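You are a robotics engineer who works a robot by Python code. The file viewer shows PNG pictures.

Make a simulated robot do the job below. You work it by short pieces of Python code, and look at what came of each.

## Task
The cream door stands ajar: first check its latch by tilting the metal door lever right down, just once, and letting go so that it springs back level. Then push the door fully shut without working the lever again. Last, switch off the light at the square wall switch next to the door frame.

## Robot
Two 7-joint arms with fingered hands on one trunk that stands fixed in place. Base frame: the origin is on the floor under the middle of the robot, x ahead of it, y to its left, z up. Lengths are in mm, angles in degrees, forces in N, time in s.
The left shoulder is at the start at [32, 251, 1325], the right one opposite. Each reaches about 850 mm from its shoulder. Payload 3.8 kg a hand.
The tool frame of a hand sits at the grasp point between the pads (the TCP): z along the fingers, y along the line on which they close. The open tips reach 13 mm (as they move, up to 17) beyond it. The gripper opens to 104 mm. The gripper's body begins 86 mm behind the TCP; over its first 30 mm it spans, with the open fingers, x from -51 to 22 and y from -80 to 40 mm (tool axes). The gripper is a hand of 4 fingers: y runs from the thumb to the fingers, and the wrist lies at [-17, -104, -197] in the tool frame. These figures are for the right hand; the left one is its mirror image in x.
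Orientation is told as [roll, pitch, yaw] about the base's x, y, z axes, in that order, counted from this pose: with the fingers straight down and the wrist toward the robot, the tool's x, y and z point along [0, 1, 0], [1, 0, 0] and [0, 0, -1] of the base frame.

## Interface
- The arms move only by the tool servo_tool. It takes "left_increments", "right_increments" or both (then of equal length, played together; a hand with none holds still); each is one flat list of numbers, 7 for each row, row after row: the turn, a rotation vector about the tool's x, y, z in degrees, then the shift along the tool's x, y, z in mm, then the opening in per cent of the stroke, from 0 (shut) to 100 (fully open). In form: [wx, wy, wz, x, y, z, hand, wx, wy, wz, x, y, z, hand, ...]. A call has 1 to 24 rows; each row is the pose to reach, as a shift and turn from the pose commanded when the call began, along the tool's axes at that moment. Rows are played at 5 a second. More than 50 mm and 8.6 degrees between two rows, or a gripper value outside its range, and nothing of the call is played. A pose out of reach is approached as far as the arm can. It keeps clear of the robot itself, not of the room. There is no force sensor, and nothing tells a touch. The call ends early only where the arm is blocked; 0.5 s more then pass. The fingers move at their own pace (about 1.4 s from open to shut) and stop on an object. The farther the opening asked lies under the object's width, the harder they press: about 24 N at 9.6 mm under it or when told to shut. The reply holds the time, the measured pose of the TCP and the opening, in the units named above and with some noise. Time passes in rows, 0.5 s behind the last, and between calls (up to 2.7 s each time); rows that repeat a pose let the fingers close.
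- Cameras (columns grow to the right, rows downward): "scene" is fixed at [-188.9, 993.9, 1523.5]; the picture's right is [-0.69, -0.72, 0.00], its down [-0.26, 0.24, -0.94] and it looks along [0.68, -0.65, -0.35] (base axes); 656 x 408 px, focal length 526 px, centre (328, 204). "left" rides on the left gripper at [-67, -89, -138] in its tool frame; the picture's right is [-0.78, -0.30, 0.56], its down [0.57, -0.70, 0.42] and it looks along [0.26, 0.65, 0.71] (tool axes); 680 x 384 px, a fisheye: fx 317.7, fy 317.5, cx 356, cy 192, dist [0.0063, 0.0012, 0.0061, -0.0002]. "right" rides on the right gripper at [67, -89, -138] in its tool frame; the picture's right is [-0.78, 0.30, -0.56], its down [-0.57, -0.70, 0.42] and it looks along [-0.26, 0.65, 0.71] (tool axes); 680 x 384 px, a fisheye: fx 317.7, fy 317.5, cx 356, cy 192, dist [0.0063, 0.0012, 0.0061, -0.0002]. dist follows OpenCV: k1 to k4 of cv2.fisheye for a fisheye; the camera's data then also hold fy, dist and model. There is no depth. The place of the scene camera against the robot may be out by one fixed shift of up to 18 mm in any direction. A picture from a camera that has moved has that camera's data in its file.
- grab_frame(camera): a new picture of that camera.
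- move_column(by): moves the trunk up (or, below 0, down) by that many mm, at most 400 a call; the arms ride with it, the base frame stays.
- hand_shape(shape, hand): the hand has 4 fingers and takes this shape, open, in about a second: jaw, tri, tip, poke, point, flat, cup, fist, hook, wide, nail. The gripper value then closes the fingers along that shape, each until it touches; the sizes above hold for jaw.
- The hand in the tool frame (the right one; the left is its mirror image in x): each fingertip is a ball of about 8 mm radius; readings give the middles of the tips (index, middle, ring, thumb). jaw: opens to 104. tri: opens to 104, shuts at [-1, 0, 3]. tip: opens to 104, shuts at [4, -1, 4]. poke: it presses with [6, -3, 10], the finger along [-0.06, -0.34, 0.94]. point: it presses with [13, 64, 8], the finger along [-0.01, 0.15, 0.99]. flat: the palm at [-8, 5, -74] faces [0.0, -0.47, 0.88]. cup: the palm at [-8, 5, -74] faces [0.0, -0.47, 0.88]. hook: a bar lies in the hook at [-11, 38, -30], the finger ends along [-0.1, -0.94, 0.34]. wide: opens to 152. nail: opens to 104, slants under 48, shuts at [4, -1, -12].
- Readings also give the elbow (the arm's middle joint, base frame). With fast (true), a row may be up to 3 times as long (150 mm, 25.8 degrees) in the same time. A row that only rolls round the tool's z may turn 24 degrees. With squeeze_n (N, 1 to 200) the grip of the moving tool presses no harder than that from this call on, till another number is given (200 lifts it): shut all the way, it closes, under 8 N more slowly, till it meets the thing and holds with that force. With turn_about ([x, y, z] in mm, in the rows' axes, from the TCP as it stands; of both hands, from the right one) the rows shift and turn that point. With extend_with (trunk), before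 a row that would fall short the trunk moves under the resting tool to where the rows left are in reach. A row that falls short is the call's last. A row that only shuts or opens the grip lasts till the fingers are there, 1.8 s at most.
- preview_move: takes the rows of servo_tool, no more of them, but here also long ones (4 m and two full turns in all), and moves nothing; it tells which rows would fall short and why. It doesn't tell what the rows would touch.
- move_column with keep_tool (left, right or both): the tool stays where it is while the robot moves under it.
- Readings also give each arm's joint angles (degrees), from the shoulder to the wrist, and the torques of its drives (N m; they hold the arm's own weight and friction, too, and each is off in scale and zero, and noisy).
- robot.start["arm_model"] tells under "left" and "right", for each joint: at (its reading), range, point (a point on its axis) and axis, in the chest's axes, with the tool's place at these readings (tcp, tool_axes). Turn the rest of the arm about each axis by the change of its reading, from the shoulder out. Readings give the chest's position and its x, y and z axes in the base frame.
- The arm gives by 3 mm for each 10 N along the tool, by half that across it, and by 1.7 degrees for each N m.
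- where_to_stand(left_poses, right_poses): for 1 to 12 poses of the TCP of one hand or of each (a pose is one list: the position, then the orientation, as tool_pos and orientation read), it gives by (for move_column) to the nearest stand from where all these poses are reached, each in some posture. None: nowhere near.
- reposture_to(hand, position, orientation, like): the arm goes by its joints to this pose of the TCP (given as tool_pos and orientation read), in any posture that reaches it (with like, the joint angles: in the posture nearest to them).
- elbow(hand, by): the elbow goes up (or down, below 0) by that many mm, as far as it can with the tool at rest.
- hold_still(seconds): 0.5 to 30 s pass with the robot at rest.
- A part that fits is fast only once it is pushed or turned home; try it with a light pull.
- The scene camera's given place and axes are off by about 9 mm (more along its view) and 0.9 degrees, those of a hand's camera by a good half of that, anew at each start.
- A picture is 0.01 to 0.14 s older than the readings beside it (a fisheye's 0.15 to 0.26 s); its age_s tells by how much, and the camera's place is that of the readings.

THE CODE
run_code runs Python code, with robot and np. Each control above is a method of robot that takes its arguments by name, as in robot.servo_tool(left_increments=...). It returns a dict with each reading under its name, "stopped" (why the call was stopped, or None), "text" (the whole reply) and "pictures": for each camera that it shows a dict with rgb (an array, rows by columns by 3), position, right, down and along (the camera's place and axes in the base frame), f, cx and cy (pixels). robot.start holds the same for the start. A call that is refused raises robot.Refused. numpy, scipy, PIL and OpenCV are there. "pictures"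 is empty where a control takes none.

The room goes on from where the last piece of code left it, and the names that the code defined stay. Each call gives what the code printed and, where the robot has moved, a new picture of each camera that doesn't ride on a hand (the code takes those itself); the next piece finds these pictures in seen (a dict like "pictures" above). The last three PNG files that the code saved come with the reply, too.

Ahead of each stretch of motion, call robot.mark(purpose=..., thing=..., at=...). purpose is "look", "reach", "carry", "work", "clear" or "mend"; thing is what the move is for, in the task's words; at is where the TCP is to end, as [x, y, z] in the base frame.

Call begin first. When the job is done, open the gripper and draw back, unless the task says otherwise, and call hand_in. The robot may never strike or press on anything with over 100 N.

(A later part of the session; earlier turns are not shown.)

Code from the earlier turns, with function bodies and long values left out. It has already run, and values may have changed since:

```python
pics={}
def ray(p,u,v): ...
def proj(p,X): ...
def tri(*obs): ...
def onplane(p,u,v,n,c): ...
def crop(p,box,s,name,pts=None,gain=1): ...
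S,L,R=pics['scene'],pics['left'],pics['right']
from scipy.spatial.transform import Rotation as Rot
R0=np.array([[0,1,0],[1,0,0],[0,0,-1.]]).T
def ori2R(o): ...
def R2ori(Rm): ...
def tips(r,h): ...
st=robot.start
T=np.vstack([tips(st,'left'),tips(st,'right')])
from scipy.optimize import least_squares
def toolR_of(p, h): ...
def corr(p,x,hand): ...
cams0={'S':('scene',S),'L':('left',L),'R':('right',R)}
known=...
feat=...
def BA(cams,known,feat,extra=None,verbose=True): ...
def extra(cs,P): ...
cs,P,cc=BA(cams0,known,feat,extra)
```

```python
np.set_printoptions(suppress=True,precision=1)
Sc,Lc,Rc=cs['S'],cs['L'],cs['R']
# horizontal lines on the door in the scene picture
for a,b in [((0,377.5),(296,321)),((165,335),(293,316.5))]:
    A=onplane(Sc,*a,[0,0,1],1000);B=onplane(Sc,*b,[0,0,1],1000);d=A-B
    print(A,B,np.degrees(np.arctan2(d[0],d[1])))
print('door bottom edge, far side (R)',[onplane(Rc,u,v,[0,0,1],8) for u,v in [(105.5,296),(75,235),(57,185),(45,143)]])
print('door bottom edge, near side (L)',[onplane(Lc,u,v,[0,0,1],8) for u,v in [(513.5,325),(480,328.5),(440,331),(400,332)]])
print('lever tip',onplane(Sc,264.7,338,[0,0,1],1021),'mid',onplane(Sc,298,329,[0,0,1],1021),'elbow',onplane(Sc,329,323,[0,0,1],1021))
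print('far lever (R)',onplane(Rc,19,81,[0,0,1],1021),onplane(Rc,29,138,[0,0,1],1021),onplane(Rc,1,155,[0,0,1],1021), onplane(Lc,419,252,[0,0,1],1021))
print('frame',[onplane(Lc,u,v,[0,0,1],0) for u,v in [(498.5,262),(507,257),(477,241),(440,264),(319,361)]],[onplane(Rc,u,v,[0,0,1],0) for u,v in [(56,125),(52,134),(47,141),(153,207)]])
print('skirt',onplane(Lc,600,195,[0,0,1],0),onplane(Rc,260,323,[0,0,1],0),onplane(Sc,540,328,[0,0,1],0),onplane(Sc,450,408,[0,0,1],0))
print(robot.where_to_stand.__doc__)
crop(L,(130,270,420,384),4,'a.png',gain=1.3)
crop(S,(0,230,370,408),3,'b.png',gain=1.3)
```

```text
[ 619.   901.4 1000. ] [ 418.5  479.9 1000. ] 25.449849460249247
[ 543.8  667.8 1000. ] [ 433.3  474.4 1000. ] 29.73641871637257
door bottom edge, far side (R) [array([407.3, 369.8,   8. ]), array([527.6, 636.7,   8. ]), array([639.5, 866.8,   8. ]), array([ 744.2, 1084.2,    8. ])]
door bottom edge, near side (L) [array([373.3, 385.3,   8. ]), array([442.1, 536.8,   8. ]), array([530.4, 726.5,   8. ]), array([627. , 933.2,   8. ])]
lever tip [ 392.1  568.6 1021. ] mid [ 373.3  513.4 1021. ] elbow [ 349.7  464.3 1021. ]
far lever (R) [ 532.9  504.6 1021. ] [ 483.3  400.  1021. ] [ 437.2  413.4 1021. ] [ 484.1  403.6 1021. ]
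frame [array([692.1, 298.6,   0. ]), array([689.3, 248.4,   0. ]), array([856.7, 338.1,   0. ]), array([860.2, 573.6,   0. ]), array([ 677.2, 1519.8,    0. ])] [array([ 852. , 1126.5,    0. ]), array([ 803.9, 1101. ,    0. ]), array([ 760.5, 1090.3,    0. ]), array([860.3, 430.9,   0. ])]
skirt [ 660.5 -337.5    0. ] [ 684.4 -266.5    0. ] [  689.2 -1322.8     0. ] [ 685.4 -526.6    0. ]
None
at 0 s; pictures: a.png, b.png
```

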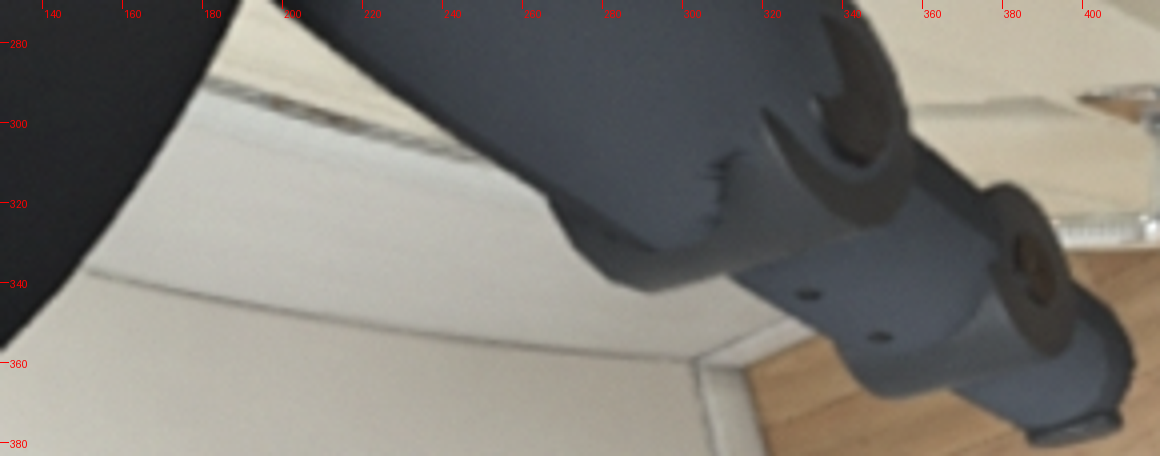

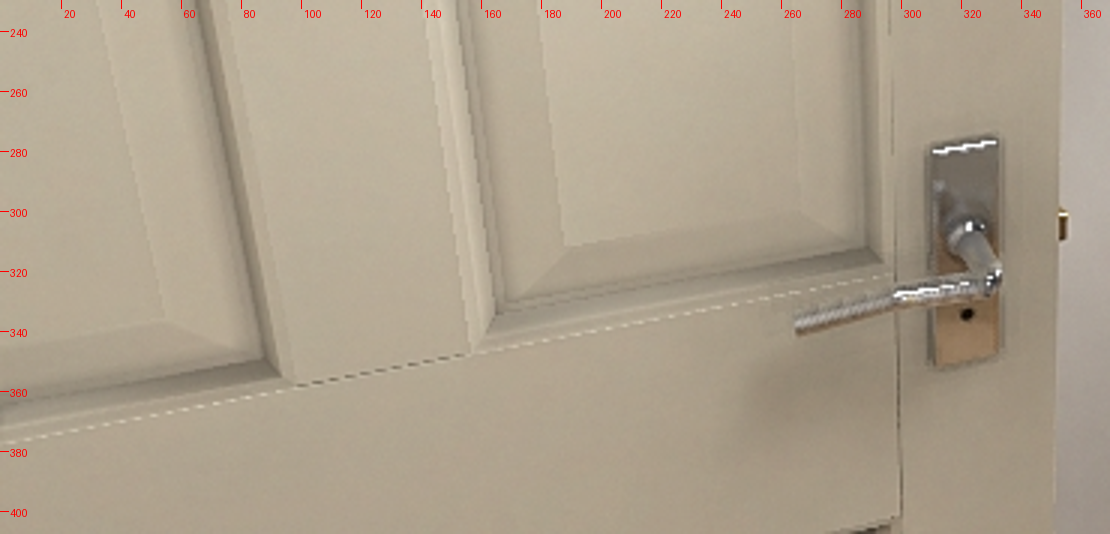

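```python
AM=robot.start['arm_model']
def FK(h,q,r=None):
    r=r or robot.start
    m=AM[h];Rm=np.eye(3);t=np.zeros(3);pts=[]
    for i in range(7):
        p=np.array(m['point'][i]);a=np.array(m['axis'][i]);a=a/np.linalg.norm(a)
        pts.append(Rm@p+t)
        Ri=Rot.from_rotvec(a*np.radians(q[i]-m['at'][i])).as_matrix()
        t=Rm@(p-Ri@p)+t;Rm=Rm@Ri
    C=np.array(r['chest axes']).T;c=np.array(r['chest position'])
    return C@(Rm@np.array(m['tcp'])+t)+c, C@Rm@np.array(m['tool_axes']).T, np.array(pts)@C.T+c
def IK(h,pos,Rt,q0,r=None,w=0.02):
    lo,hi=np.array(AM[h]['range']).T
    def f(q):
        p,Rm,_=FK(h,q,r)
        return np.r_[p-pos,np.degrees(Rot.from_matrix(Rm@Rt.T).as_rotvec())*3,(q-q0)*w]
    s=least_squares(f,np.clip(q0,lo+3.1,hi-3.1),bounds=(lo+3,hi-3))
    return s.x,np.linalg.norm(s.fun[:6])
th0=np.radians(25.2)
U=np.array([np.sin(th0),np.cos(th0),0]);N=np.array([np.cos(th0),-np.sin(th0),0]);Z=np.array([0,0,1.])
F0=np.array([373.3,384,0])
def dco(X): X=np.array(X)-F0; return np.array([X@U,X@N,X[2]]).round(1)
for n in ['neck','elbow','pTR','pTL','latch','footF']: print(n,dco(P[n]))
print('tip',dco([392.1,568.6,1021]),'mid',dco([373.3,513.4,1021]))
def toolR(yaw,pitch,roll=0):
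    # z along heading yaw, pitched down; y upward; then roll about z
    y_,p_=np.radians([yaw,pitch])
    z=np.array([np.cos(y_)*np.cos(p_),np.sin(y_)*np.cos(p_),-np.sin(p_)])
    x=np.array([-np.sin(y_),np.cos(y_),0]);y=np.cross(z,x)
    return np.array([x,y,z]).T@Rot.from_rotvec([0,0,np.radians(roll)]).as_matrix()
print(toolR(0,90).round(2),ori2R([0,0,0]))
qL0=np.array(st['left_joint angles']);print(FK('left',qL0))
AX=F0+U*58+Z*1021   # lever axis on the door face
G=AX+U*75-N*55
from scipy.spatial.transform import Slerp
def pathIK(h,poses,q,r=None):
    out=[]
    for p,Rt in poses:
        q,e=IK(h,p,Rt,q,r);out.append((q,e))
    return out
def interp(p0,R0_,p1,R1,n):
    sl=Slerp([0,1],Rot.from_matrix([R0_,R1]))
    return [(p0+(p1-p0)*t,sl(t).as_matrix()) for t in np.linspace(0,1,n+1)[1:]]
pL=np.array(st['left_tool_pos']);RL=ori2R(st['left_orientation'])
for yaw,pitch in [(-25,15),(-25,30),(-25,45),(-10,20),(-10,35),(0,30)]:
    Rt=toolR(yaw,pitch)
    o=pathIK('left',interp(pL,RL,G-Rt[:,2]*80,Rt,12)+[(G,Rt)],qL0)
    q=o[-1][0];print(yaw,pitch,q,round(o[-1][1],1),'elbow',FK('left',q)[2][3])
    for a in [25,50]:
        Ra=Rot.from_rotvec(-N*np.radians(a)).as_matrix()
        q,e=IK('left',AX+Ra@(G-AX),Ra@Rt,q);print('   ',a,AX+Ra@(G-AX),q,round(e,1))
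```

```text
neck [  58.4   -5.8 1020.7]
elbow [  62.1  -57.6 1020.9]
pTR [  40.2   -4.8 1080.2]
pTL [  78.8   -3.8 1080.2]
latch [ -8.8  20.4 998.7]
footF [ 1.5 39.6  8.1]
tip [ 175.   -61.6 1021. ] mid [ 117.1  -55.1 1021. ]
[[ 0.  1.  0.]
 [ 1.  0.  0.]
 [ 0.  0. -1.]] [[ 0.  1.  0.]
 [ 1.  0.  0.]
 [ 0.  0. -1.]]
(array([ 279.7,  326.1, 1469.4]), array([[-0.,  1.,  0.],
       [ 1.,  0.,  0.],
       [ 0.,  0., -1.]]), array([[  31.7,  182.2, 1325.3],
       [  31.6,  251.2, 1325.4],
       [  11.4,  332. , 1374.6],
       [ -17.7,  511.6, 1511.3],
       [  45.6,  470.2, 1576.4],
       [ 175.1,  342.9, 1665.8],
       [ 208.2,  342.9, 1621.9]]))
-25 15 [ 167.   144.  -144.    67.3  149.2  -76.3 -107.1] 25.9 elbow [  -9.1  454.8 1076.9]
    25 [377.2 521.4 989.3] [ 167.   144.  -144.    64.   145.6  -73.   -83.8] 49.8
    50 [368.8 503.5 963.5] [ 156.7  144.  -144.    76.   141.8  -58.3  -55.4] 73.7
-25 30 [  15.4   12.2   75.5   80.9   88.  -100.8  -82.5] 0.0 elbow [ 111.9  347.1 1026.7]
    25 [377.2 521.4 989.3] [ 15.   11.7  76.6  74.3  86.  -98.6 -65.2] 0.0
    50 [368.8 503.5 963.5] [ 13.7   8.9  77.9  72.2  83.7 -96.9 -45.9] 0.0
-25 45 [  9.8  15.   67.1  90.5  81.6 -95.6 -73.2] 0.0 elbow [  85.8  360.8 1025.6]
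    25 [377.2 521.4 989.3] [ 11.   17.2  67.   78.3  81.6 -97.7 -58. ] 0.0
    50 [368.8 503.5 963.5] [ 11.3  17.3  67.6  68.8  82.  -99.6 -42.3] 0.0
-10 20 [ 17.1   1.3  82.8  87.2  92.  -92.4 -88.8] 0.0 elbow [ 120.3  288.1 1016.2]
    25 [377.2 521.4 989.3] [ 16.1  -1.2  83.4  88.3  84.8 -87.5 -67.1] 0.0
    50 [368.8 503.5 963.5] [ 15.   -4.3  83.7  91.5  76.2 -85.8 -43.6] 0.0
-10 35 [ 11.1   2.8  74.6  97.9  82.6 -86.  -77.2] 0.0 elbow [  91.5  295.3 1010.3]
    25 [377.2 521.4 989.3] [ 10.9   4.1  74.3  93.2  77.  -86.8 -56. ] 0.0
    50 [368.8 503.5 963.5] [ 10.4   4.2  74.1  89.7  72.5 -89.7 -35.1] 0.0
0 30 [  8.3  -3.9  73.7 102.2  87.  -74.  -81.3] 0.0 elbow [  76.5  257.7 1004.8]
    25 [377.2 521.4 989.3] [  7.8  -3.   72.9 101.7  76.2 -74.5 -55.4] 0.0
    50 [368.8 503.5 963.5] [  7.4  -2.2  72.2 100.9  67.2 -79.6 -30.7] 0.0
at 0 s; pictures: none, as the robot has not moved
```

```python
cmd={'left':[pL.copy(),ori2R([0,0,0])],'right':[np.array(st['right_tool_pos']),ori2R([0,0,0])]}
def rows_for(h,poses,grips,base=None):
    p0,R0_=base or cmd[h];out=[]
    if np.isscalar(grips): grips=[grips]*len(poses)
    for (p,Rt),g in zip(poses,grips):
        out+=list(np.degrees(Rot.from_matrix(R0_.T@Rt).as_rotvec()))+list(R0_.T@(p-p0))+[float(g)]
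    return [float(x) for x in out]
def steps(h,poses):
    pp=[tuple(cmd[h])]+list(poses)
    return (max(np.linalg.norm(b[0]-a[0]) for a,b in zip(pp,pp[1:])).round(1),
            max(np.degrees(Rot.from_matrix(a[1].T@b[1]).magnitude()) for a,b in zip(pp,pp[1:])).round(1))
def show(r,h):
    print('stopped',r['stopped'],'t',r['clock'])
    for k in ['tool_pos','orientation','finger_gap','fingertips','joint angles','joint torques','elbow']: print(' ',k,r.get(h+'_'+k))
    p,Rt=cmd[h];Rm=ori2R(r[h+'_orientation'])
    print('  err pos',np.array(r[h+'_tool_pos'])-p,'rot(base)',np.degrees(Rot.from_matrix(Rm@Rt.T).as_rotvec()),'chest',r.get('chest position'))
def go(h,poses,grips,**kw):
    global last
    r=robot.servo_tool(**{h+'_increments':rows_for(h,poses,grips)},**kw);last=r
    if r['stopped']:
        print(r['text']);cmd[h]=[np.array(r[h+'_tool_pos']),ori2R(r[h+'_orientation'])]
    else: cmd[h]=[np.array(poses[-1][0]),np.array(poses[-1][1])]
    show(r,h);return r
def ease(n,a=0.25):
    t=(np.arange(n)+.5)/n;v=np.minimum(1,np.minimum(t,1-t)/a+0.1);s=np.cumsum(v);return s/s[-1]
def bez(pts,R0_,R1,n,rend=1.0,a=0.25):
    from math import comb
    pts=np.array(pts,float);k=len(pts)-1;tt=np.linspace(0,1,400)
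    B=sum(np.outer(comb(k,i)*tt**i*(1-tt)**(k-i),pts[i]) for i in range(k+1))
    s=np.r_[0,np.cumsum(np.linalg.norm(np.diff(B,axis=0),axis=1))];s/=s[-1]
    sl=Slerp([0,1],Rot.from_matrix([R0_,R1]))
    return [(np.array([np.interp(e,s,B[:,j]) for j in range(3)]),sl(min(1,e/rend)).as_matrix()) for e in ease(n,a)]
def D(u,n,z): return F0+U*u+N*n+Z*z
def handpts(h):
    m=-1 if h=='left' else 1
    return np.array([[m*x,y,z] for x in(-51,25) for y in(-69,75) for z in(-60,12)]+[[m*67,-89,-138],[-17*m,-104,-197]],float)
def doorclear(X):
    d=np.array([dco(x) for x in X]);du=np.maximum(0,-d[:,0]);dn=np.maximum(0,-d[:,1]);return np.hypot(du,dn).min()
Rg=toolR(-21,25)
G=D(59+72,-57,1020.7)
pre=G-Rg[:,2]*85
poses=bez([cmd['left'][0],D(-50,-170,1380),D(125,-185,1110),pre],cmd['left'][1],Rg,18)
print(steps('left',poses))
q=qL0
for p,Rt in poses:
    q,e=IK('left',p,Rt,q);print(p,round(doorclear(p+handpts('left')@Rt.T)),q,round(e,1),FK('left',q)[2][3])
grips=np.linspace(97,50,18)
print(robot.preview_move(left_increments=rows_for('left',poses,grips))['text'])
more=[(G,Rg)]+[(AX+Rot.from_rotvec(-N*np.radians(a)).as_matrix()@(G-AX),Rot.from_rotvec(-N*np.radians(a)).as_matrix()@Rg) for a in (15,30,45,60)]
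print(robot.preview_move(left_increments=rows_for('left',poses+more,50))['text'])
```

```text
(np.float64(34.5), np.float64(4.7))
[ 277.1  330.6 1462.5] 21 [ 25.8 121.1  31.7 117.6 123.7 -88.3  39.5] 0.0 [ -18.7  519.4 1499.6]
[ 269.9  339.4 1452.8] 28 [ 29.9 116.3  30.2 120.8 121.3 -89.7  40.2] 0.0 [ -19.6  533.6 1475.2]
[ 261.   352.9 1437.1] 39 [ 36.3 107.7  28.3 125.1 117.  -93.8  41.4] 0.0 [ -10.   554.2 1431.6]
[ 252.2  370.9 1414.4] 53 [  41.3   91.6   31.7  130.3  110.2 -105.1   43.3] 0.0 [  35.1  573.  1360.4]
[ 245.6  391.1 1387.3] 59 [  21.4   78.5   57.9  135.   105.7 -112.    39.8] 0.0 [  59.5  572.2 1293.4]
[ 241.8  410.8 1359.3] 60 [   9.1   68.3   72.7  138.3  102.9 -112.    31.6] 0.0 [  52.   561.2 1234.4]
[ 240.2  429.9 1330.7] 64 [   6.    57.4   78.2  139.9   99.9 -112.    21.5] 0.0 [  48.5  538.4 1177. ]
[ 240.5  448.6 1301.7] 72 [   5.8   46.8   81.2  139.7   96.9 -112.    10.1] 0.0 [  50.1  506.  1126.5]
[ 242.3  466.6 1272.4] 80 [   6.2   37.1   83.4  137.8   94.6 -111.4   -1.9] 0.0 [  53.5  469.1 1087. ]
[ 245.7  483.9 1242.8] 87 [   6.8   29.1   85.2  134.1   93.  -110.3  -13.9] 0.0 [  57.7  433.5 1059.1]
[ 250.4  500.5 1213. ] 94 [   7.7   22.8   86.5  129.    92.2 -109.1  -25.3] 0.0 [  62.8  403.1 1041.2]
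[ 256.5  516.1 1182.9] 98 [   8.6   18.3   87.4  122.7   92.1 -108.1  -36. ] 0.0 [  68.3  380.2 1030.7]
[ 264.1  530.6 1152.6] 102 [   9.6   15.3   88.1  115.1   92.5 -107.5  -46.1] 0.0 [  74.2  364.9 1025.3]
[ 273.5  543.3 1122. ] 103 [  10.7   13.8   88.4  106.6   93.2 -107.2  -55.8] 0.0 [  80.1  356.6 1023.1]
[ 283.8  552.1 1095. ] 102 [  11.7   13.3   88.4   98.4   93.8 -107.3  -64.1] 0.0 [  85.5  354.  1023.1]
[ 293.4  556.  1074.9] 98 [  12.6   13.2   88.1   92.    94.2 -107.5  -70.1] 0.0 [  90.1  353.5 1023.8]
[ 301.2  555.9 1062.2] 93 [  13.2   13.    87.8   88.1   94.4 -107.7  -74. ] 0.0 [  93.7  352.7 1024.3]
[ 305.6  554.4 1056.6] 90 [  13.6   12.8   87.6   86.5   94.5 -107.7  -75.8] 0.0 [  95.9  351.4 1024.3]
every row is in reach
left fingertips at the last pose, as now bent (base frame): [[327.0, 533.0, 1110.0], [337.0, 554.0, 1110.0], [342.0, 577.0, 1112.0], [283.0, 562.0, 1003.0]]
every row is in reach
left fingertips at the last pose, as now bent (base frame): [[405.0, 517.0, 994.0], [410.0, 528.0, 974.0], [411.0, 542.0, 954.0], [320.0, 459.0, 933.0]]
at 0 s; pictures: scene
```

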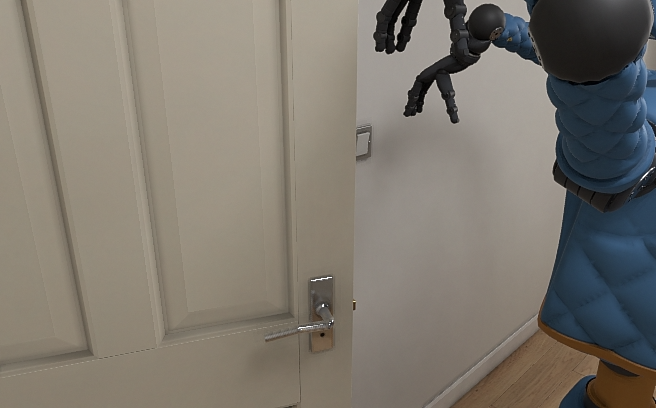

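```python
Rg=toolR(-18,26)
G=D(59+72,-57,1020.7)
pre=G-Rg[:,2]*75
poses=bez([cmd['left'][0],D(-30,-165,1400),D(150,-180,1120),pre],cmd['left'][1],Rg,18)
print(steps('left',poses),[round(doorclear(p+handpts('left')@Rt.T)) for p,Rt in poses])
pv=robot.preview_move(left_increments=rows_for('left',poses,grips))['text'];print(pv)
if pv.startswith('every row'):
    robot.mark(purpose='reach',thing='metal door lever',at=[float(x) for x in G])
    r=go('left',poses,grips)
    def snap(c):
        r=robot.grab_frame(camera=c);return r['pictures'][c],r
    L1,rL1=snap('left');S1,_=snap('scene')
    lev=[D(59,-5,1020.7),D(60,-57,1020.7),D(117,-55,1020.7),D(175,-61,1020.7)]
    crop(corr(L1,cc[1],1),(0,0,680,384),2,'a.png',pts=lev+list(tips(rL1,'left')))
    crop(corr(S1,cc[0],0),(200,220,460,408),4,'b.png',pts=lev+list(tips(rL1,'left')))
```

```text
(np.float64(34.9), np.float64(4.6)) [20, 27, 39, 53, 49, 52, 60, 69, 76, 82, 87, 91, 93, 93, 91, 86, 81, 77]
every row is in reach
left fingertips at the last pose, as now bent (base frame): [[337.0, 527.0, 1107.0], [345.0, 548.0, 1107.0], [349.0, 572.0, 1109.0], [290.0, 555.0, 1000.0]]
stopped None t 5.0
  tool_pos [313.9, 546.1, 1053.9]
  orientation [-0.2, -63.8, -17.6]
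  finger_gap 52.4
  fingertips [[-10.1, 33.2, 3.1], [10.8, 34.5, 4.0], [32.5, 33.5, 0.0], [-0.1, -35.7, 2.7]]
  joint angles [5.7, 10.2, 80.4, 91.7, 100.4, -96.1, -76.0]
  joint torques [3.15, 9.64, -0.55, 5.36, 1.04, 0.35, 0.21]
  elbow [60.7, 337.9, 1015.2]
  err pos [ 0.5 -1.5  0.3] rot(base) [-0.   0.2  0.2] chest [14.6, 2.2, 1325.4]
Traceback (most recent call last):
  File "code9", line 15, in <module>
    crop(corr(L1,cc[1],1),(0,0,680,384),2,'a.png',pts=lev+list(tips(rL1,'left')))
                                                               ~~~~^^^^^^^^^^^^
  File "code4", line 7, in tips
    return np.array(r[h+'_tool_pos'])+np.array(r[h+'_fingertips'])@ori2R(r[h+'_orientation']).T
                    ~^^^^^^^^^^^^^^^
KeyError: 'left_tool_pos'
at 5 s; pictures: scene
```

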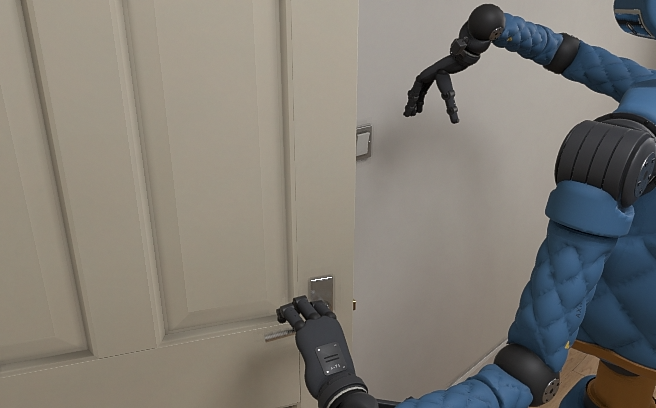

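```python
r1=last
crop(corr(L1,cc[1],1),(0,0,680,384),2,'a.png',pts=lev+list(tips(r1,'left')))
crop(corr(S1,cc[0],0),(230,250,400,408),6,'b.png',pts=lev+list(tips(r1,'left')))
```

```text
at 5 s; pictures: a.png, b.png
```

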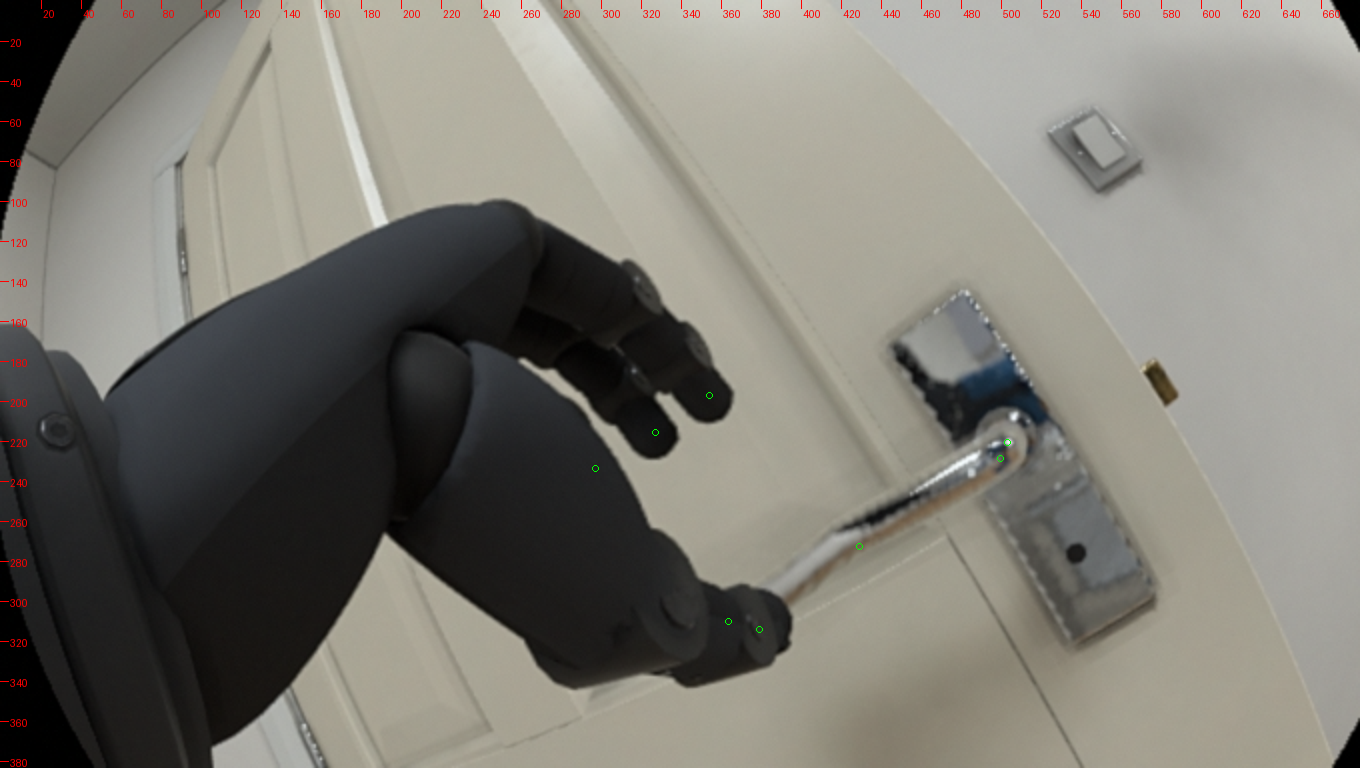

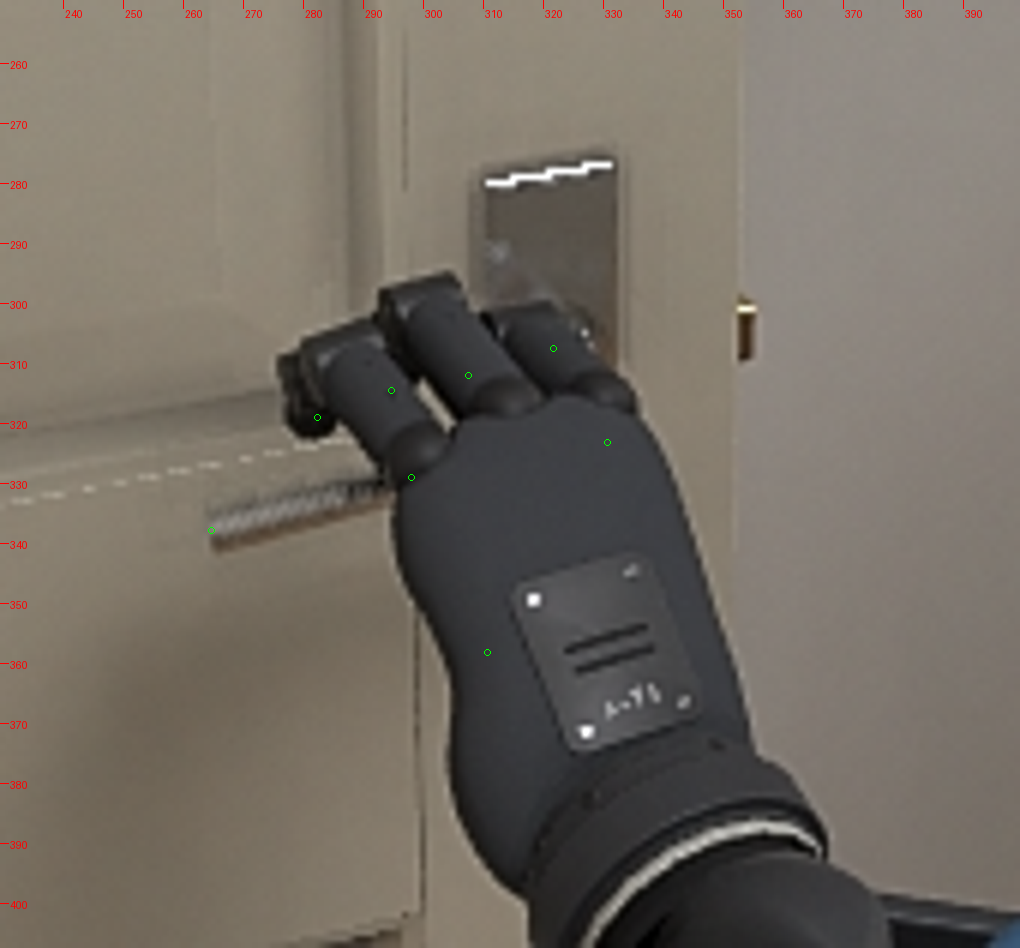

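```python
crop(L1,(370,130,600,335),5,'a.png')
crop(L1,(510,40,585,105),12,'b.png')
crop(L1,(60,40,200,384),3,'c.png')
```

```text
at 5 s; pictures: a.png, b.png, c.png
```

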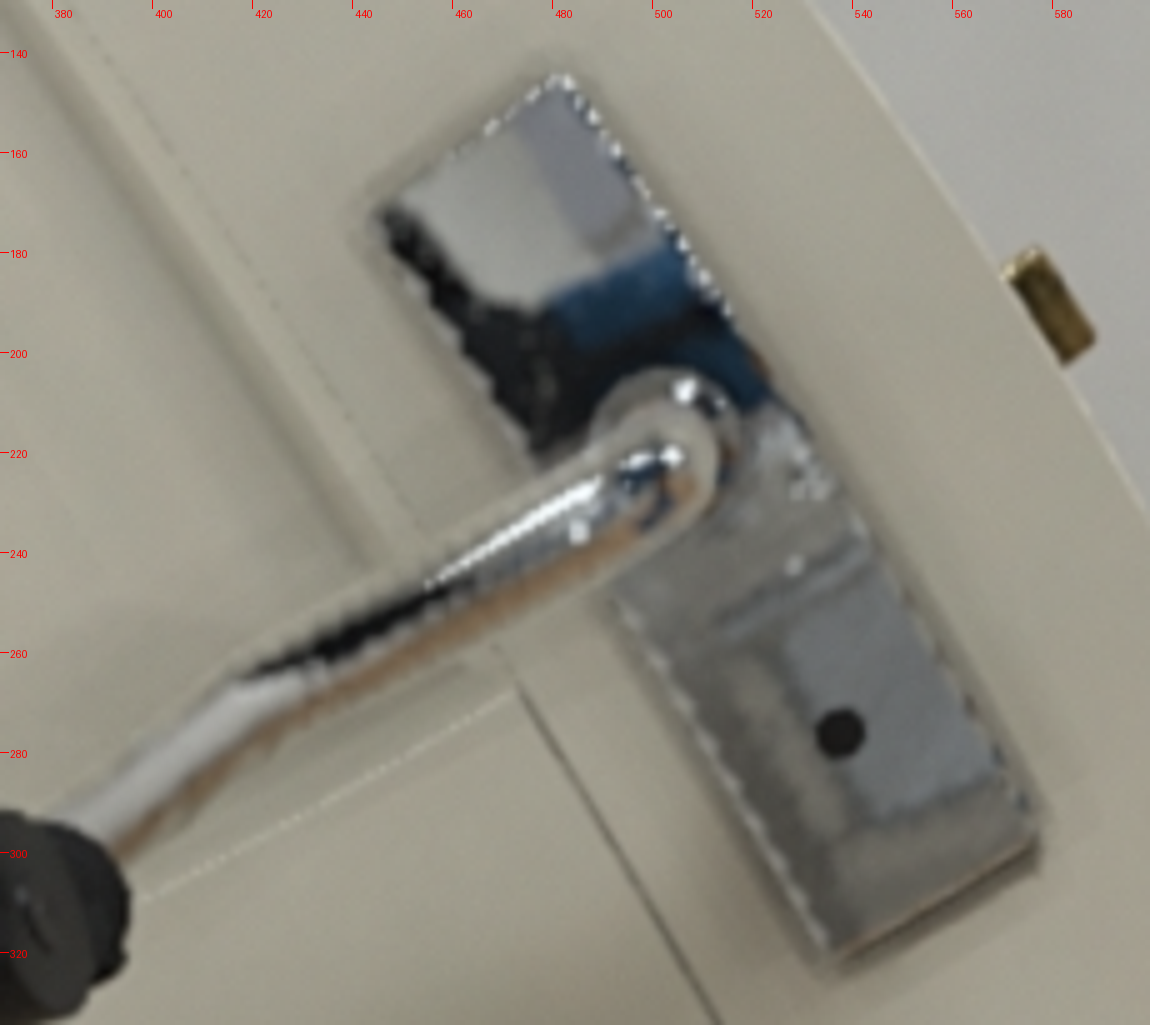

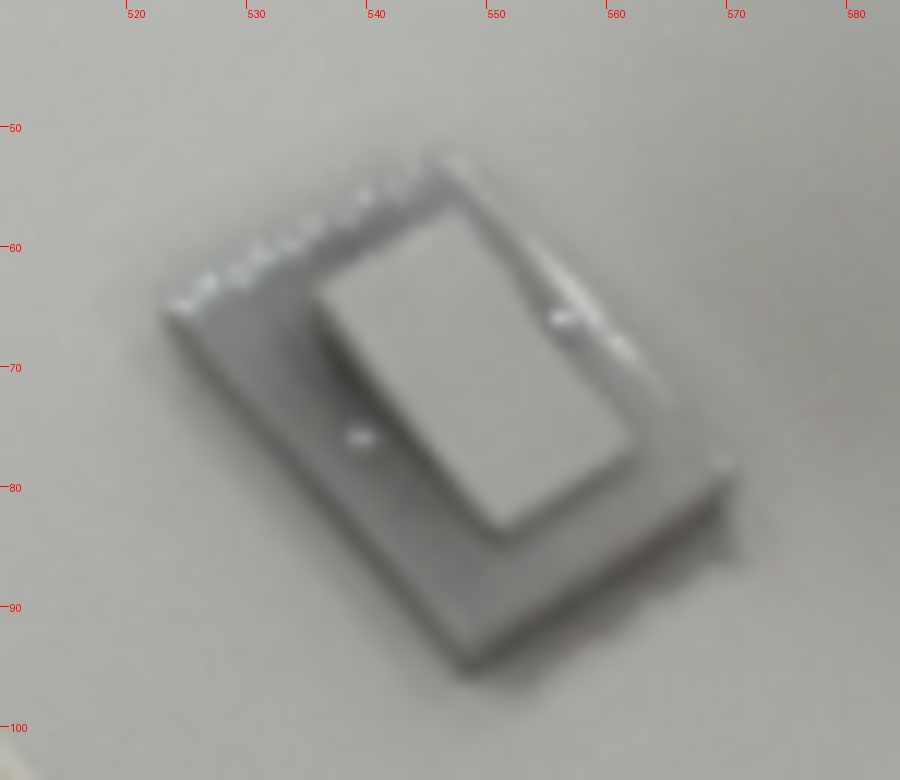

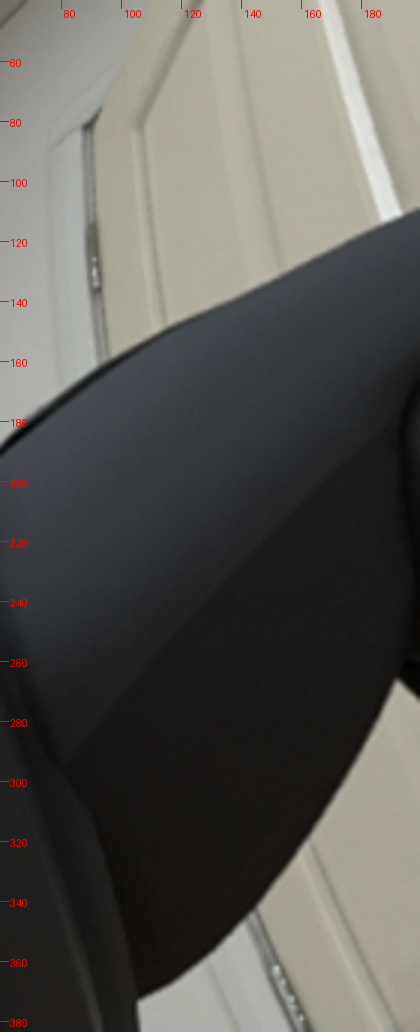

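```python
cams1=dict(cams0);cams1['L1']=('left',L1)
feat1={k:list(v) for k,v in feat.items()}
for k,uv in {'latch':(580,190),'neck':(503,217.5),'elbow':(499,228),'pTR':(482,144.5),'pTL':(444,171.5),'pBR':(577,297.5),
 'sTL':(524,65),'sTR':(547,52.7),'sBR':(570.5,78.5),'sBL':(548.5,94),'rTL':(535.8,63.7),'rTR':(547.7,56.5),'rBL':(551,83.7),'rBR':(562.3,76.3)}.items(): feat1[k].append(('L1',*uv))
feat1['key']=[('S',321.8,334.2),('L1',537.6,276.2)]
feat1['bend']=[('S',297.5,329),('L1',421,269.5)]
T1=tips(r1,'left')
known1=known+[('L1',T1[0],353,198,2.5),('L1',T1[1],325,215,2.5),('S',T1[2],281.3,318,1.2)]
cs,P,cc=BA(cams1,known1,feat1,extra)
for n in ['neck','elbow','bend','pTR','pTL','pBR','key','latch','footF','footN']: print(n,dco(P[n]))
print('tip',dco(onplane(cs['S'],264.7,338,Z,P['bend'][2])), dco(onplane(cs['S'],264.7,338,Z,P['neck'][2])))
for n_ in (-55,-60): print('L1 lever pts',[dco(onplane(cs['L1'],u,v,N,N@F0+n_)) for u,v in [(499,228),(460,249),(421,269.5),(388,295)]])
# hinge knuckles
for uv in [(91,127),(156,369)]:
    o,d=ray(cs['L1'],*uv);print('hinge',[ (o+d*(x-o[0])/d[0]) for x in (695,705)], onplane(cs['L1'],*uv,N,N@F0-4))
```

```text
[[12.3  0.6 -7.2 -0.1  0.   0.3]
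 [ 0.7  3.7 10.6 -0.2 -0.1 -0.5]
 [ 1.6  1.2 -1.  -0.3 -0.5 -0.5]] cost 18.816108738669428
latch [ 385.5  365.8 1001.4] [[-1.4, -0.8], [0.9, -0.3], [-0.8, 0.3], [0.1, 0.2]]
neck [ 391.   438.6 1022. ] [[0.1, -0.3], [-0.7, 0.1], [0.6, 0.5]]
elbow [ 345.6  463.  1021.3] [[1.0, 0.8], [-0.4, -0.7], [-0.4, -0.4]]
pTR [ 384.4  420.8 1080.3] [[-0.2, 0.0], [0.6, -0.3], [-0.5, -0.1]]
pTL [ 401.4  455.6 1080.7] [[0.6, 0.2], [-0.2, -0.2], [0.0, 0.3]]
pBR [384.6 421.  932.3] [[-0.1, -0.7], [0.1, 0.5], [0.3, 0.1]]
footN [369.2 380.7   8.2] [[0.3, -0.1], [-0.2, -0.2]]
footF [406.  366.1   8.2] [[0.0, 0.8], [0.6, -0.2]]
frameF [689.  246.6  -0.2] [[-0.4, -0.4], [-0.2, 0.5]]
sTL [ 689.8   64.2 1235.4] [[-0.4, 0.5], [-0.2, -0.5], [0.4, -0.1]]
sBL [ 689.9   64.8 1153.3] [[-0.3, -0.1], [0.5, 0.5], [0.1, -0.5]]
sTR [ 689.2  -18.2 1235.3] [[-0.4, -0.0], [0.3, 0.2], [0.2, -0.3]]
sBR [ 689.1  -18.2 1153.5] [[-0.4, 0.0], [0.3, -0.2], [0.3, 0.6]]
rTL [ 680.4   43.9 1221.7] [[0.1, 0.2], [-0.0, 0.1], [-0.2, -0.7], [-0.0, 0.0]]
rTR [ 679.3    1.1 1221.8] [[-0.4, -0.7], [-0.5, 0.6], [0.1, -0.9], [0.0, 0.4]]
rBL [ 683.5   45.6 1167.2] [[-0.4, -0.1], [0.0, 0.1], [0.1, 0.3], [0.1, -0.1]]
rBR [ 683.1    1.4 1167.2] [[-0.3, 0.2], [0.1, -0.4], [0.4, 0.1], [0.7, -0.2]]
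key [391.1 439.6 967.1] [[0.1, -0.2], [-0.0, 0.1]]
bend [ 367.1  517.2 1025.5] [[-0.2, 0.3], [0.0, -0.1]]
[('S', [0.0, -0.6]), ('S', [0.1, -0.1]), ('S', [0.3, -0.3]), ('S', [-0.4, 0.9]), ('S', [-0.5, 0.3]), ('S', [-0.1, 0.3]), ('S', [-0.4, 0.5]), ('L', [0.2, 0.8]), ('L', [-0.3, -0.0]), ('L', [0.6, 0.4]), ('L', [-1.0, -0.6]), ('L', [-0.5, 0.5]), ('L', [1.6, 0.3]), ('L', [-1.5, 1.3]), ('R', [0.8, -0.6]), ('R', [0.1, 0.1]), ('R', [3.9, -5.3]), ('L1', [0.7, -1.0]), ('L1', [1.8, 0.5]), ('S', [-0.3, 1.1])]
neck [  57.    -7.2 1022. ]
elbow [  59.7  -58.6 1021.3]
bend [ 117.9  -62.3 1025.5]
pTR [  38.1   -5.6 1080.3]
pTL [  76.7   -5.  1080.7]
pBR [ 38.3  -5.5 932.3]
key [ 57.9  -7.5 967.1]
latch [ -11.3   18.8 1001.4]
footF [-2.3 37.2  8.2]
footN [-4.7 -2.3  8.2]
tip [ 174.   -68.7 1025.5] [ 173.   -63.6 1022. ]
L1 lever pts [array([  59.9,  -55. , 1020.7]), array([  89.4,  -55. , 1023.1]), array([ 120.7,  -55. , 1025.1]), array([ 153.4,  -55. , 1021. ])]
L1 lever pts [array([  59.5,  -60. , 1021. ]), array([  88.3,  -60. , 1023.4]), array([ 118.8,  -60. , 1025.4]), array([ 150.7,  -60. , 1021.3])]
hinge [array([ 695. , 1089.5, 1777.6]), array([ 705. , 1099.7, 1791.2])] [ 706.2 1100.9 1792.9]
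hinge [array([ 695. , 1084.3, 1076.5]), array([ 705. , 1094.4, 1077.3])] [ 701.5 1090.8 1077. ]
at 5 s; pictures: none, as the robot has not moved
```

```python
AX=D(57.5,-1.5,1021.5)
Rg=toolR(-22,25)
Glev=D(130,-59.5,1023.5)
G=Glev+Rg[:,2]*8
poses=bez([cmd['left'][0],G],cmd['left'][1],Rg,5,a=0.35)
print(steps('left',poses))
robot.mark(purpose='reach',thing='metal door lever',at=[float(x) for x in G])
r=go('left',poses+[(G,Rg)],[48,45,42,38,34,0])
L2,_=snap('left');r2=r
lev=[D(57.5,-7,1021.5),D(59,-59,1021.5),D(118,-60,1025),D(173,-60,1020)]
crop(corr(L2,cc[1],1),(0,0,680,384),2,'a.png',pts=lev+list(tips(r,'left')))
```

```text
(np.float64(21.6), np.float64(1.1))
stopped None t 8.1
  tool_pos [380.7, 523.6, 1020.6]
  orientation [0.1, -64.9, -22.0]
  finger_gap 6.6
  fingertips [[-6.7, 6.1, 2.1], [10.9, 8.4, 3.0], [30.4, 10.4, 0.9], [0.4, -12.5, 1.9]]
  joint angles [11.0, 10.2, 72.7, 81.9, 96.5, -94.3, -84.8]
  joint torques [6.05, 10.09, -0.88, 5.8, 1.43, 0.24, 0.26]
  elbow [91.8, 333.2, 1017.8]
  err pos [-0.8 -0.6  0.5] rot(base) [0.1 0.1 0.1] chest [15.1, 2.1, 1325.4]
at 8 s; pictures: scene, a.png
```

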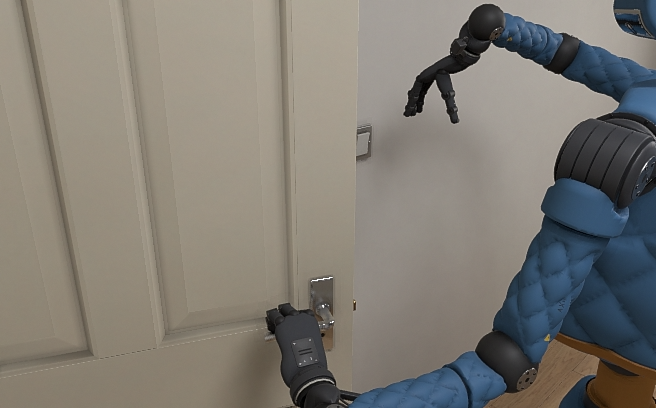

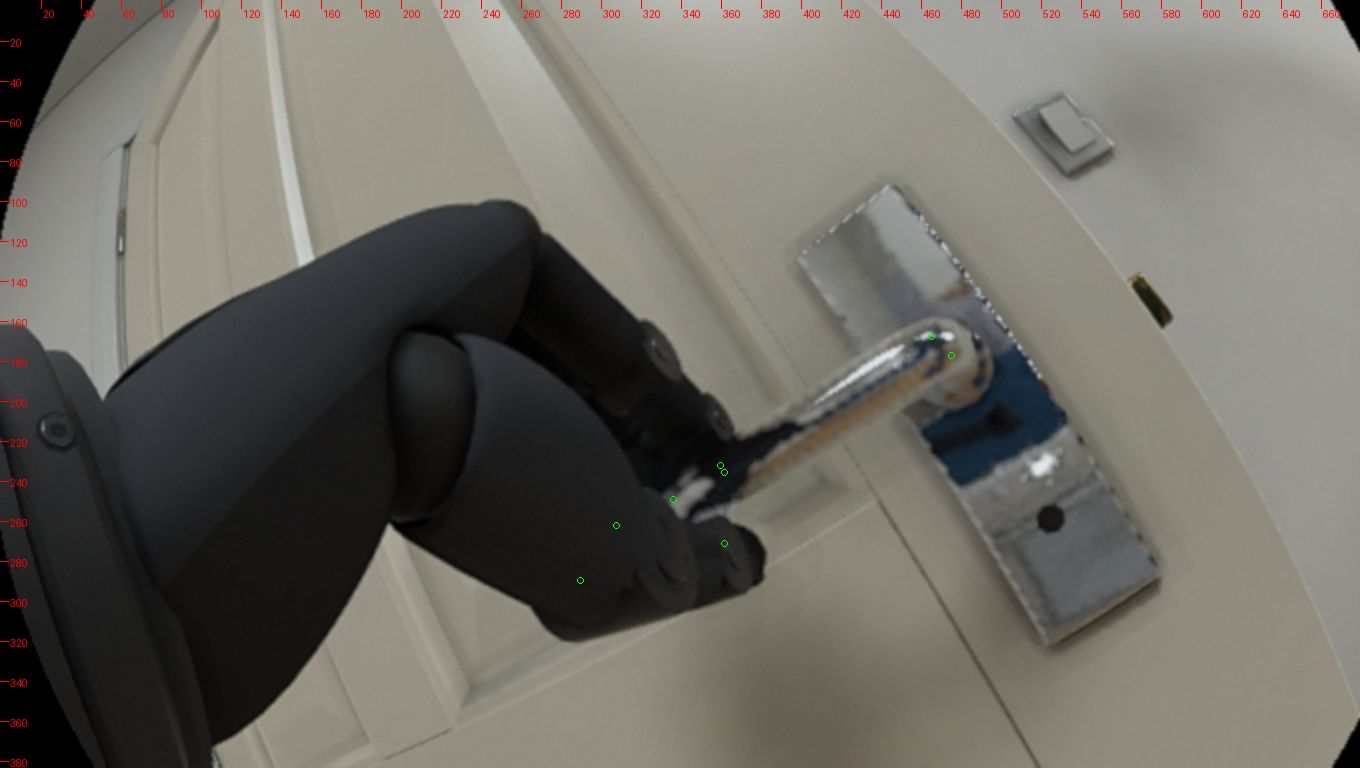

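```python
def levR(a): return Rot.from_rotvec(-N*np.radians(a)).as_matrix()
def levpose(a): return (AX+levR(a)@(G-AX),levR(a)@Rg)
def jac(h,q,r):
    p,Rm,_=FK(h,q,r);J=[]
    for i in range(7):
        d=np.zeros(7);d[i]=0.1;p2,R2,_=FK(h,q+d,r)
        J.append(np.r_[(p2-p)/1000,Rot.from_matrix(R2@Rm.T).as_rotvec()]/np.radians(0.1))
    return np.array(J).T
def levlook(a,name='a.png'):
    Lx,_=snap('left');c=corr(Lx,cc[1],1)
    crop(c,(240,0,680,384),3,name,pts=[AX+levR(a)@(x-AX) for x in lev]+[P['key'],P['pTR'],P['pBR']])
    return Lx
robot.mark(purpose='work',thing='metal door lever',at=[float(x) for x in levpose(40)[0]])
r=go('left',[levpose(a) for a in (3,8,14,20,26,30)],0)
L3=levlook(30);r3=r
S3,_=snap('scene');crop(S3,(250,260,390,408),6,'b.png')
```

```text
stopped None t 9.8
  tool_pos [377.3, 514.6, 986.8]
  orientation [-51.5, -50.7, 22.7]
  finger_gap 0.2
  fingertips [[-7.6, 4.1, 2.8], [10.8, 4.0, 2.2], [31.3, 4.4, -0.8], [0.9, -2.8, 1.1]]
  joint angles [9.2, 8.1, 72.5, 78.6, 94.1, -89.2, -61.6]
  joint torques [4.9, 8.27, -1.2, 5.15, 0.75, -0.27, 0.17]
  elbow [79.5, 324.2, 1011.2]
  err pos [ 0.2 -0.2  2.9] rot(base) [ 0.3  0.  -0.1] chest [14.8, 2.1, 1325.4]
at 10 s; pictures: scene, a.png, b.png
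```

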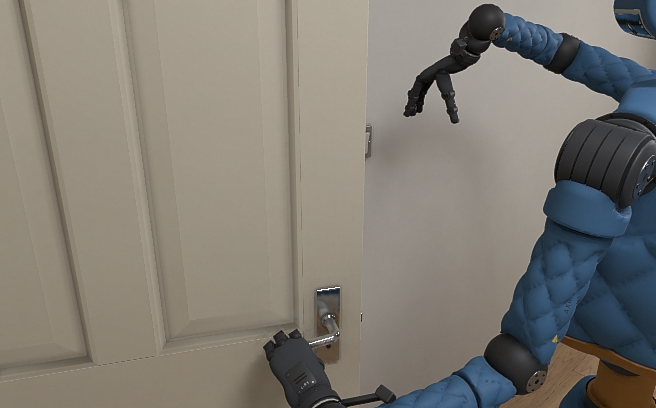

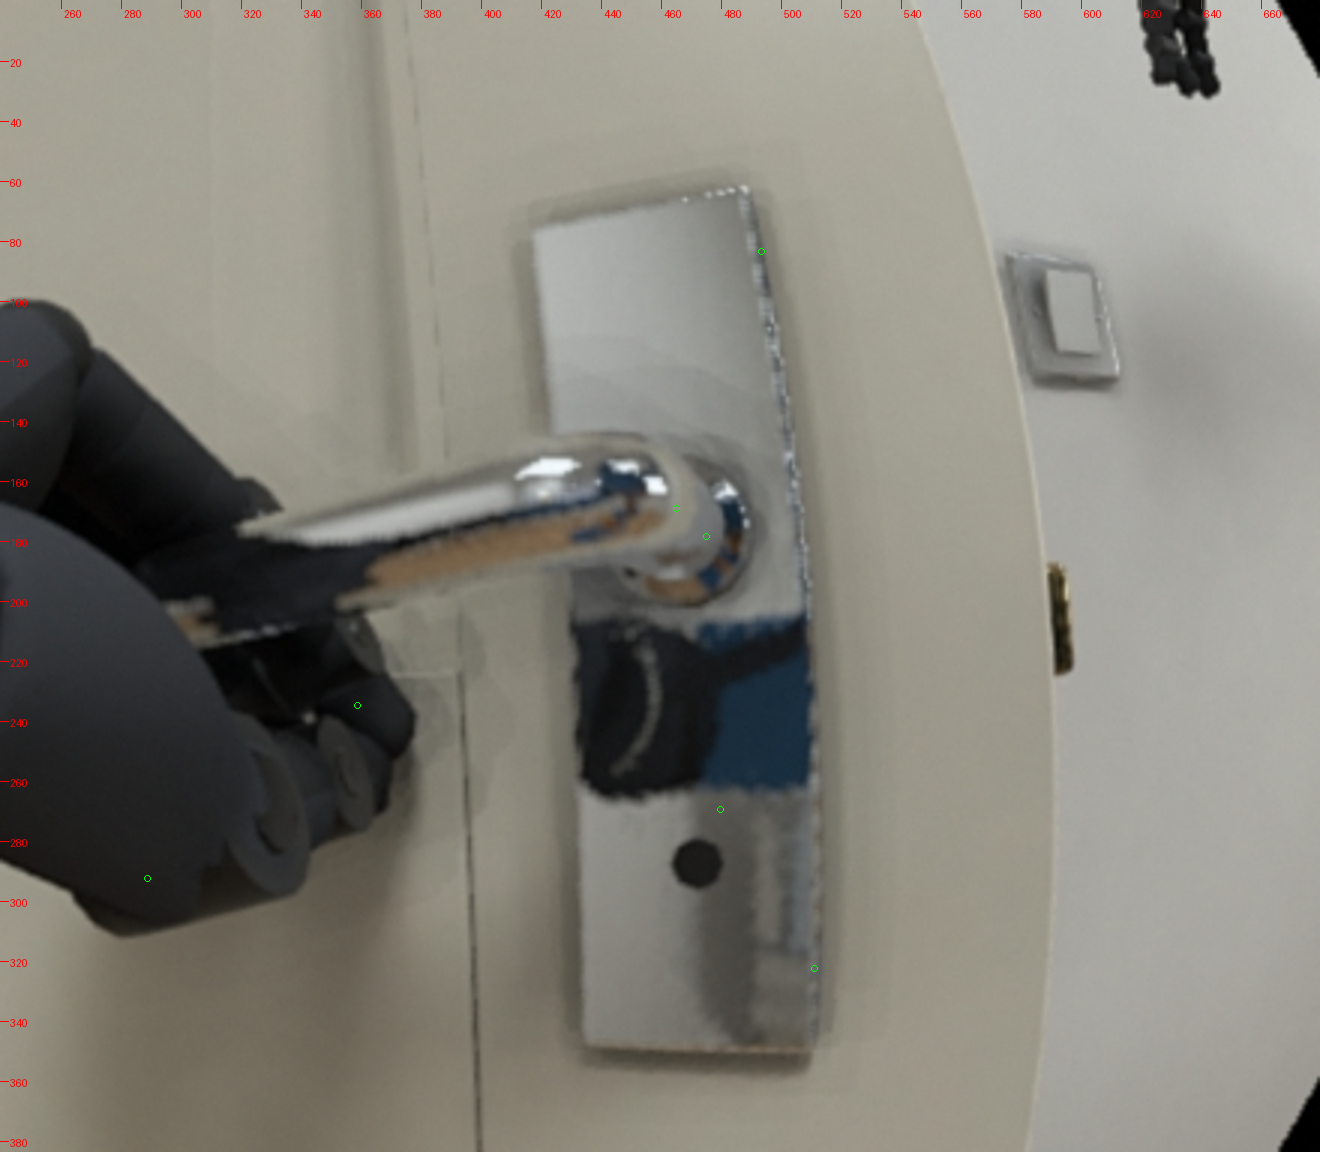

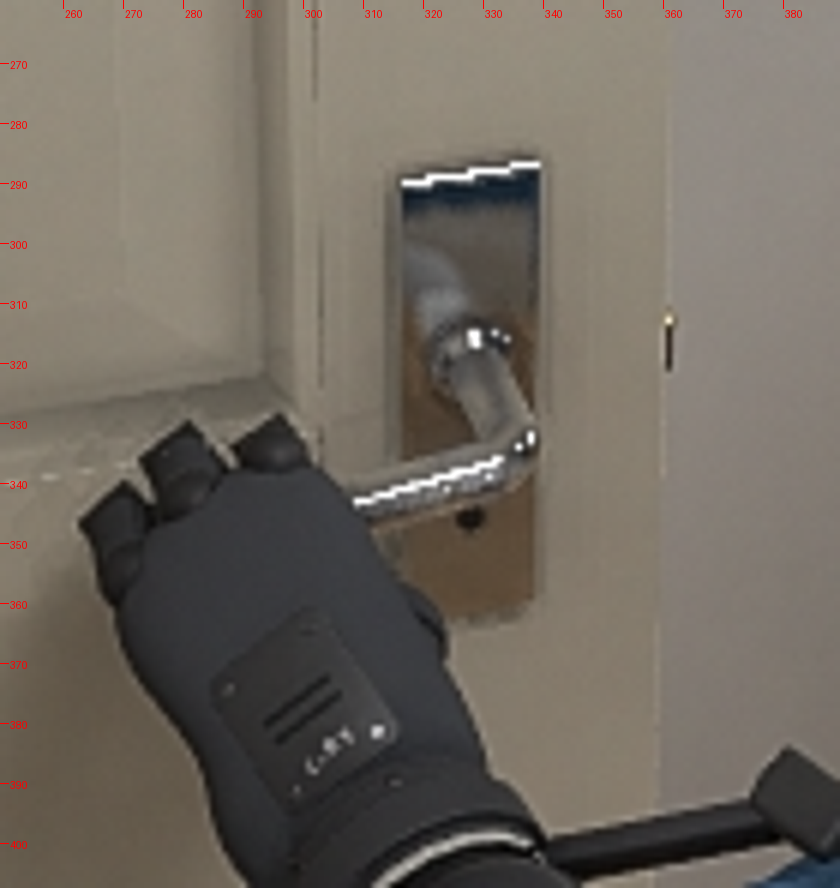

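```python
H=np.array([700,1089,0.])
Sc=cs['S'];L3c=corr(L3,cc[1],1)
def doorR(d): return Rot.from_rotvec(Z*np.radians(d)).as_matrix()   # + closes
def dmove(X,d): return H+doorR(d)@(np.array(X)-H)
def fitdoor(obs):
    s=least_squares(lambda x:np.concatenate([proj(c,dmove(P[n],x[0]))-[u,v] for c,n,u,v in obs]),[0.]);return s.x[0],s.fun
d3,res=fitdoor([(L3c,'key',472,287),(L3c,'pTR',488,62),(L3c,'pTL',417.5,76),(L3c,'pBR',510,350),(Sc,'key',327.8,345.8),(Sc,'pTR',339.5,286.5),(Sc,'pTL',316.5,290)])
print(d3,res)
def dcoD(X,d): return dco(dmove(X,-d))
def ondoor(c,u,v,d,n_):
    Nn=doorR(d)@N;X=onplane(c,u,v,Nn,Nn@dmove(D(0,n_,0),d));return dcoD(X,d)
for uv in [(445,165),(410,171),(360,184),(320,195),(295,201)]: print(ondoor(L3c,*uv,d3,-59))
for uv in [(335,334),(320,340.5),(308,344.5)]: print('S',ondoor(Sc,*uv,d3,-59))
print('tips in door coords',[dcoD(t,d3) for t in tips(r3,'left')])
Rm=ori2R(r3['left_orientation']);p=np.array(r3['left_tool_pos'])
for a in (8,12,16):
    print(a,[ (Rm.T@(dmove(AX+levR(a)@(x-AX),d3)-p)).round(1) for x in lev])
J=jac('left',np.array(r3['left_joint angles']),r3)
dt=np.array(r3['left_joint torques'])-np.array(r2['left_joint torques']);print(dt, np.linalg.lstsq(J[:3].T,dt,rcond=None)[0])
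crop(L3,(100,60,440,340),4,'a.png',gain=2.2)
crop(L2,(100,60,440,340),4,'b.png',gain=2.2)
```

```text
-2.8913863734449077 [ 1.5 -4.5  1.3 -4.5  3.1 -5.5  1.2 -3.6 -0.1 -0.2 -1.1  0.2 -0.3 -0.5]
[  58.7  -59.  1018. ]
[  71.2  -59.  1017.3]
[  90.9  -59.  1014.8]
[ 109.   -59.  1012.2]
[ 121.8  -59.  1010.7]
S [  59.8  -59.  1025.6]
S [  85.1  -59.  1018. ]
S [ 105.2  -59.  1014.3]
tips in door coords [array([113.4, -13.8, 992.6]), array([129.3, -16.2, 983.7]), array([147.6, -20.9, 975. ]), array([117.6, -19. , 983.8])]
8 [array([-70.8,   1.7,   4.4]), array([-64.3, -18.5, -43. ]), array([-11. ,   6.3, -49.2]), array([ 41.6,  22.9, -50.8])]
12 [array([-70.8,   1.7,   4.4]), array([-64.2, -18.6, -43. ]), array([ -9.3,   2.8, -47.5]), array([ 44.3,  16.1, -47.5])]
16 [array([-70.8,   1.7,   4.4]), array([-64.2, -18.7, -42.9]), array([ -8. ,  -0.8, -45.8]), array([ 46.4,   9. , -44.2])]
[-1.1 -1.8 -0.3 -0.6 -0.7 -0.5 -0.1] [-1.  -2.4 -2.7]
at 10 s; pictures: a.png, b.png
```

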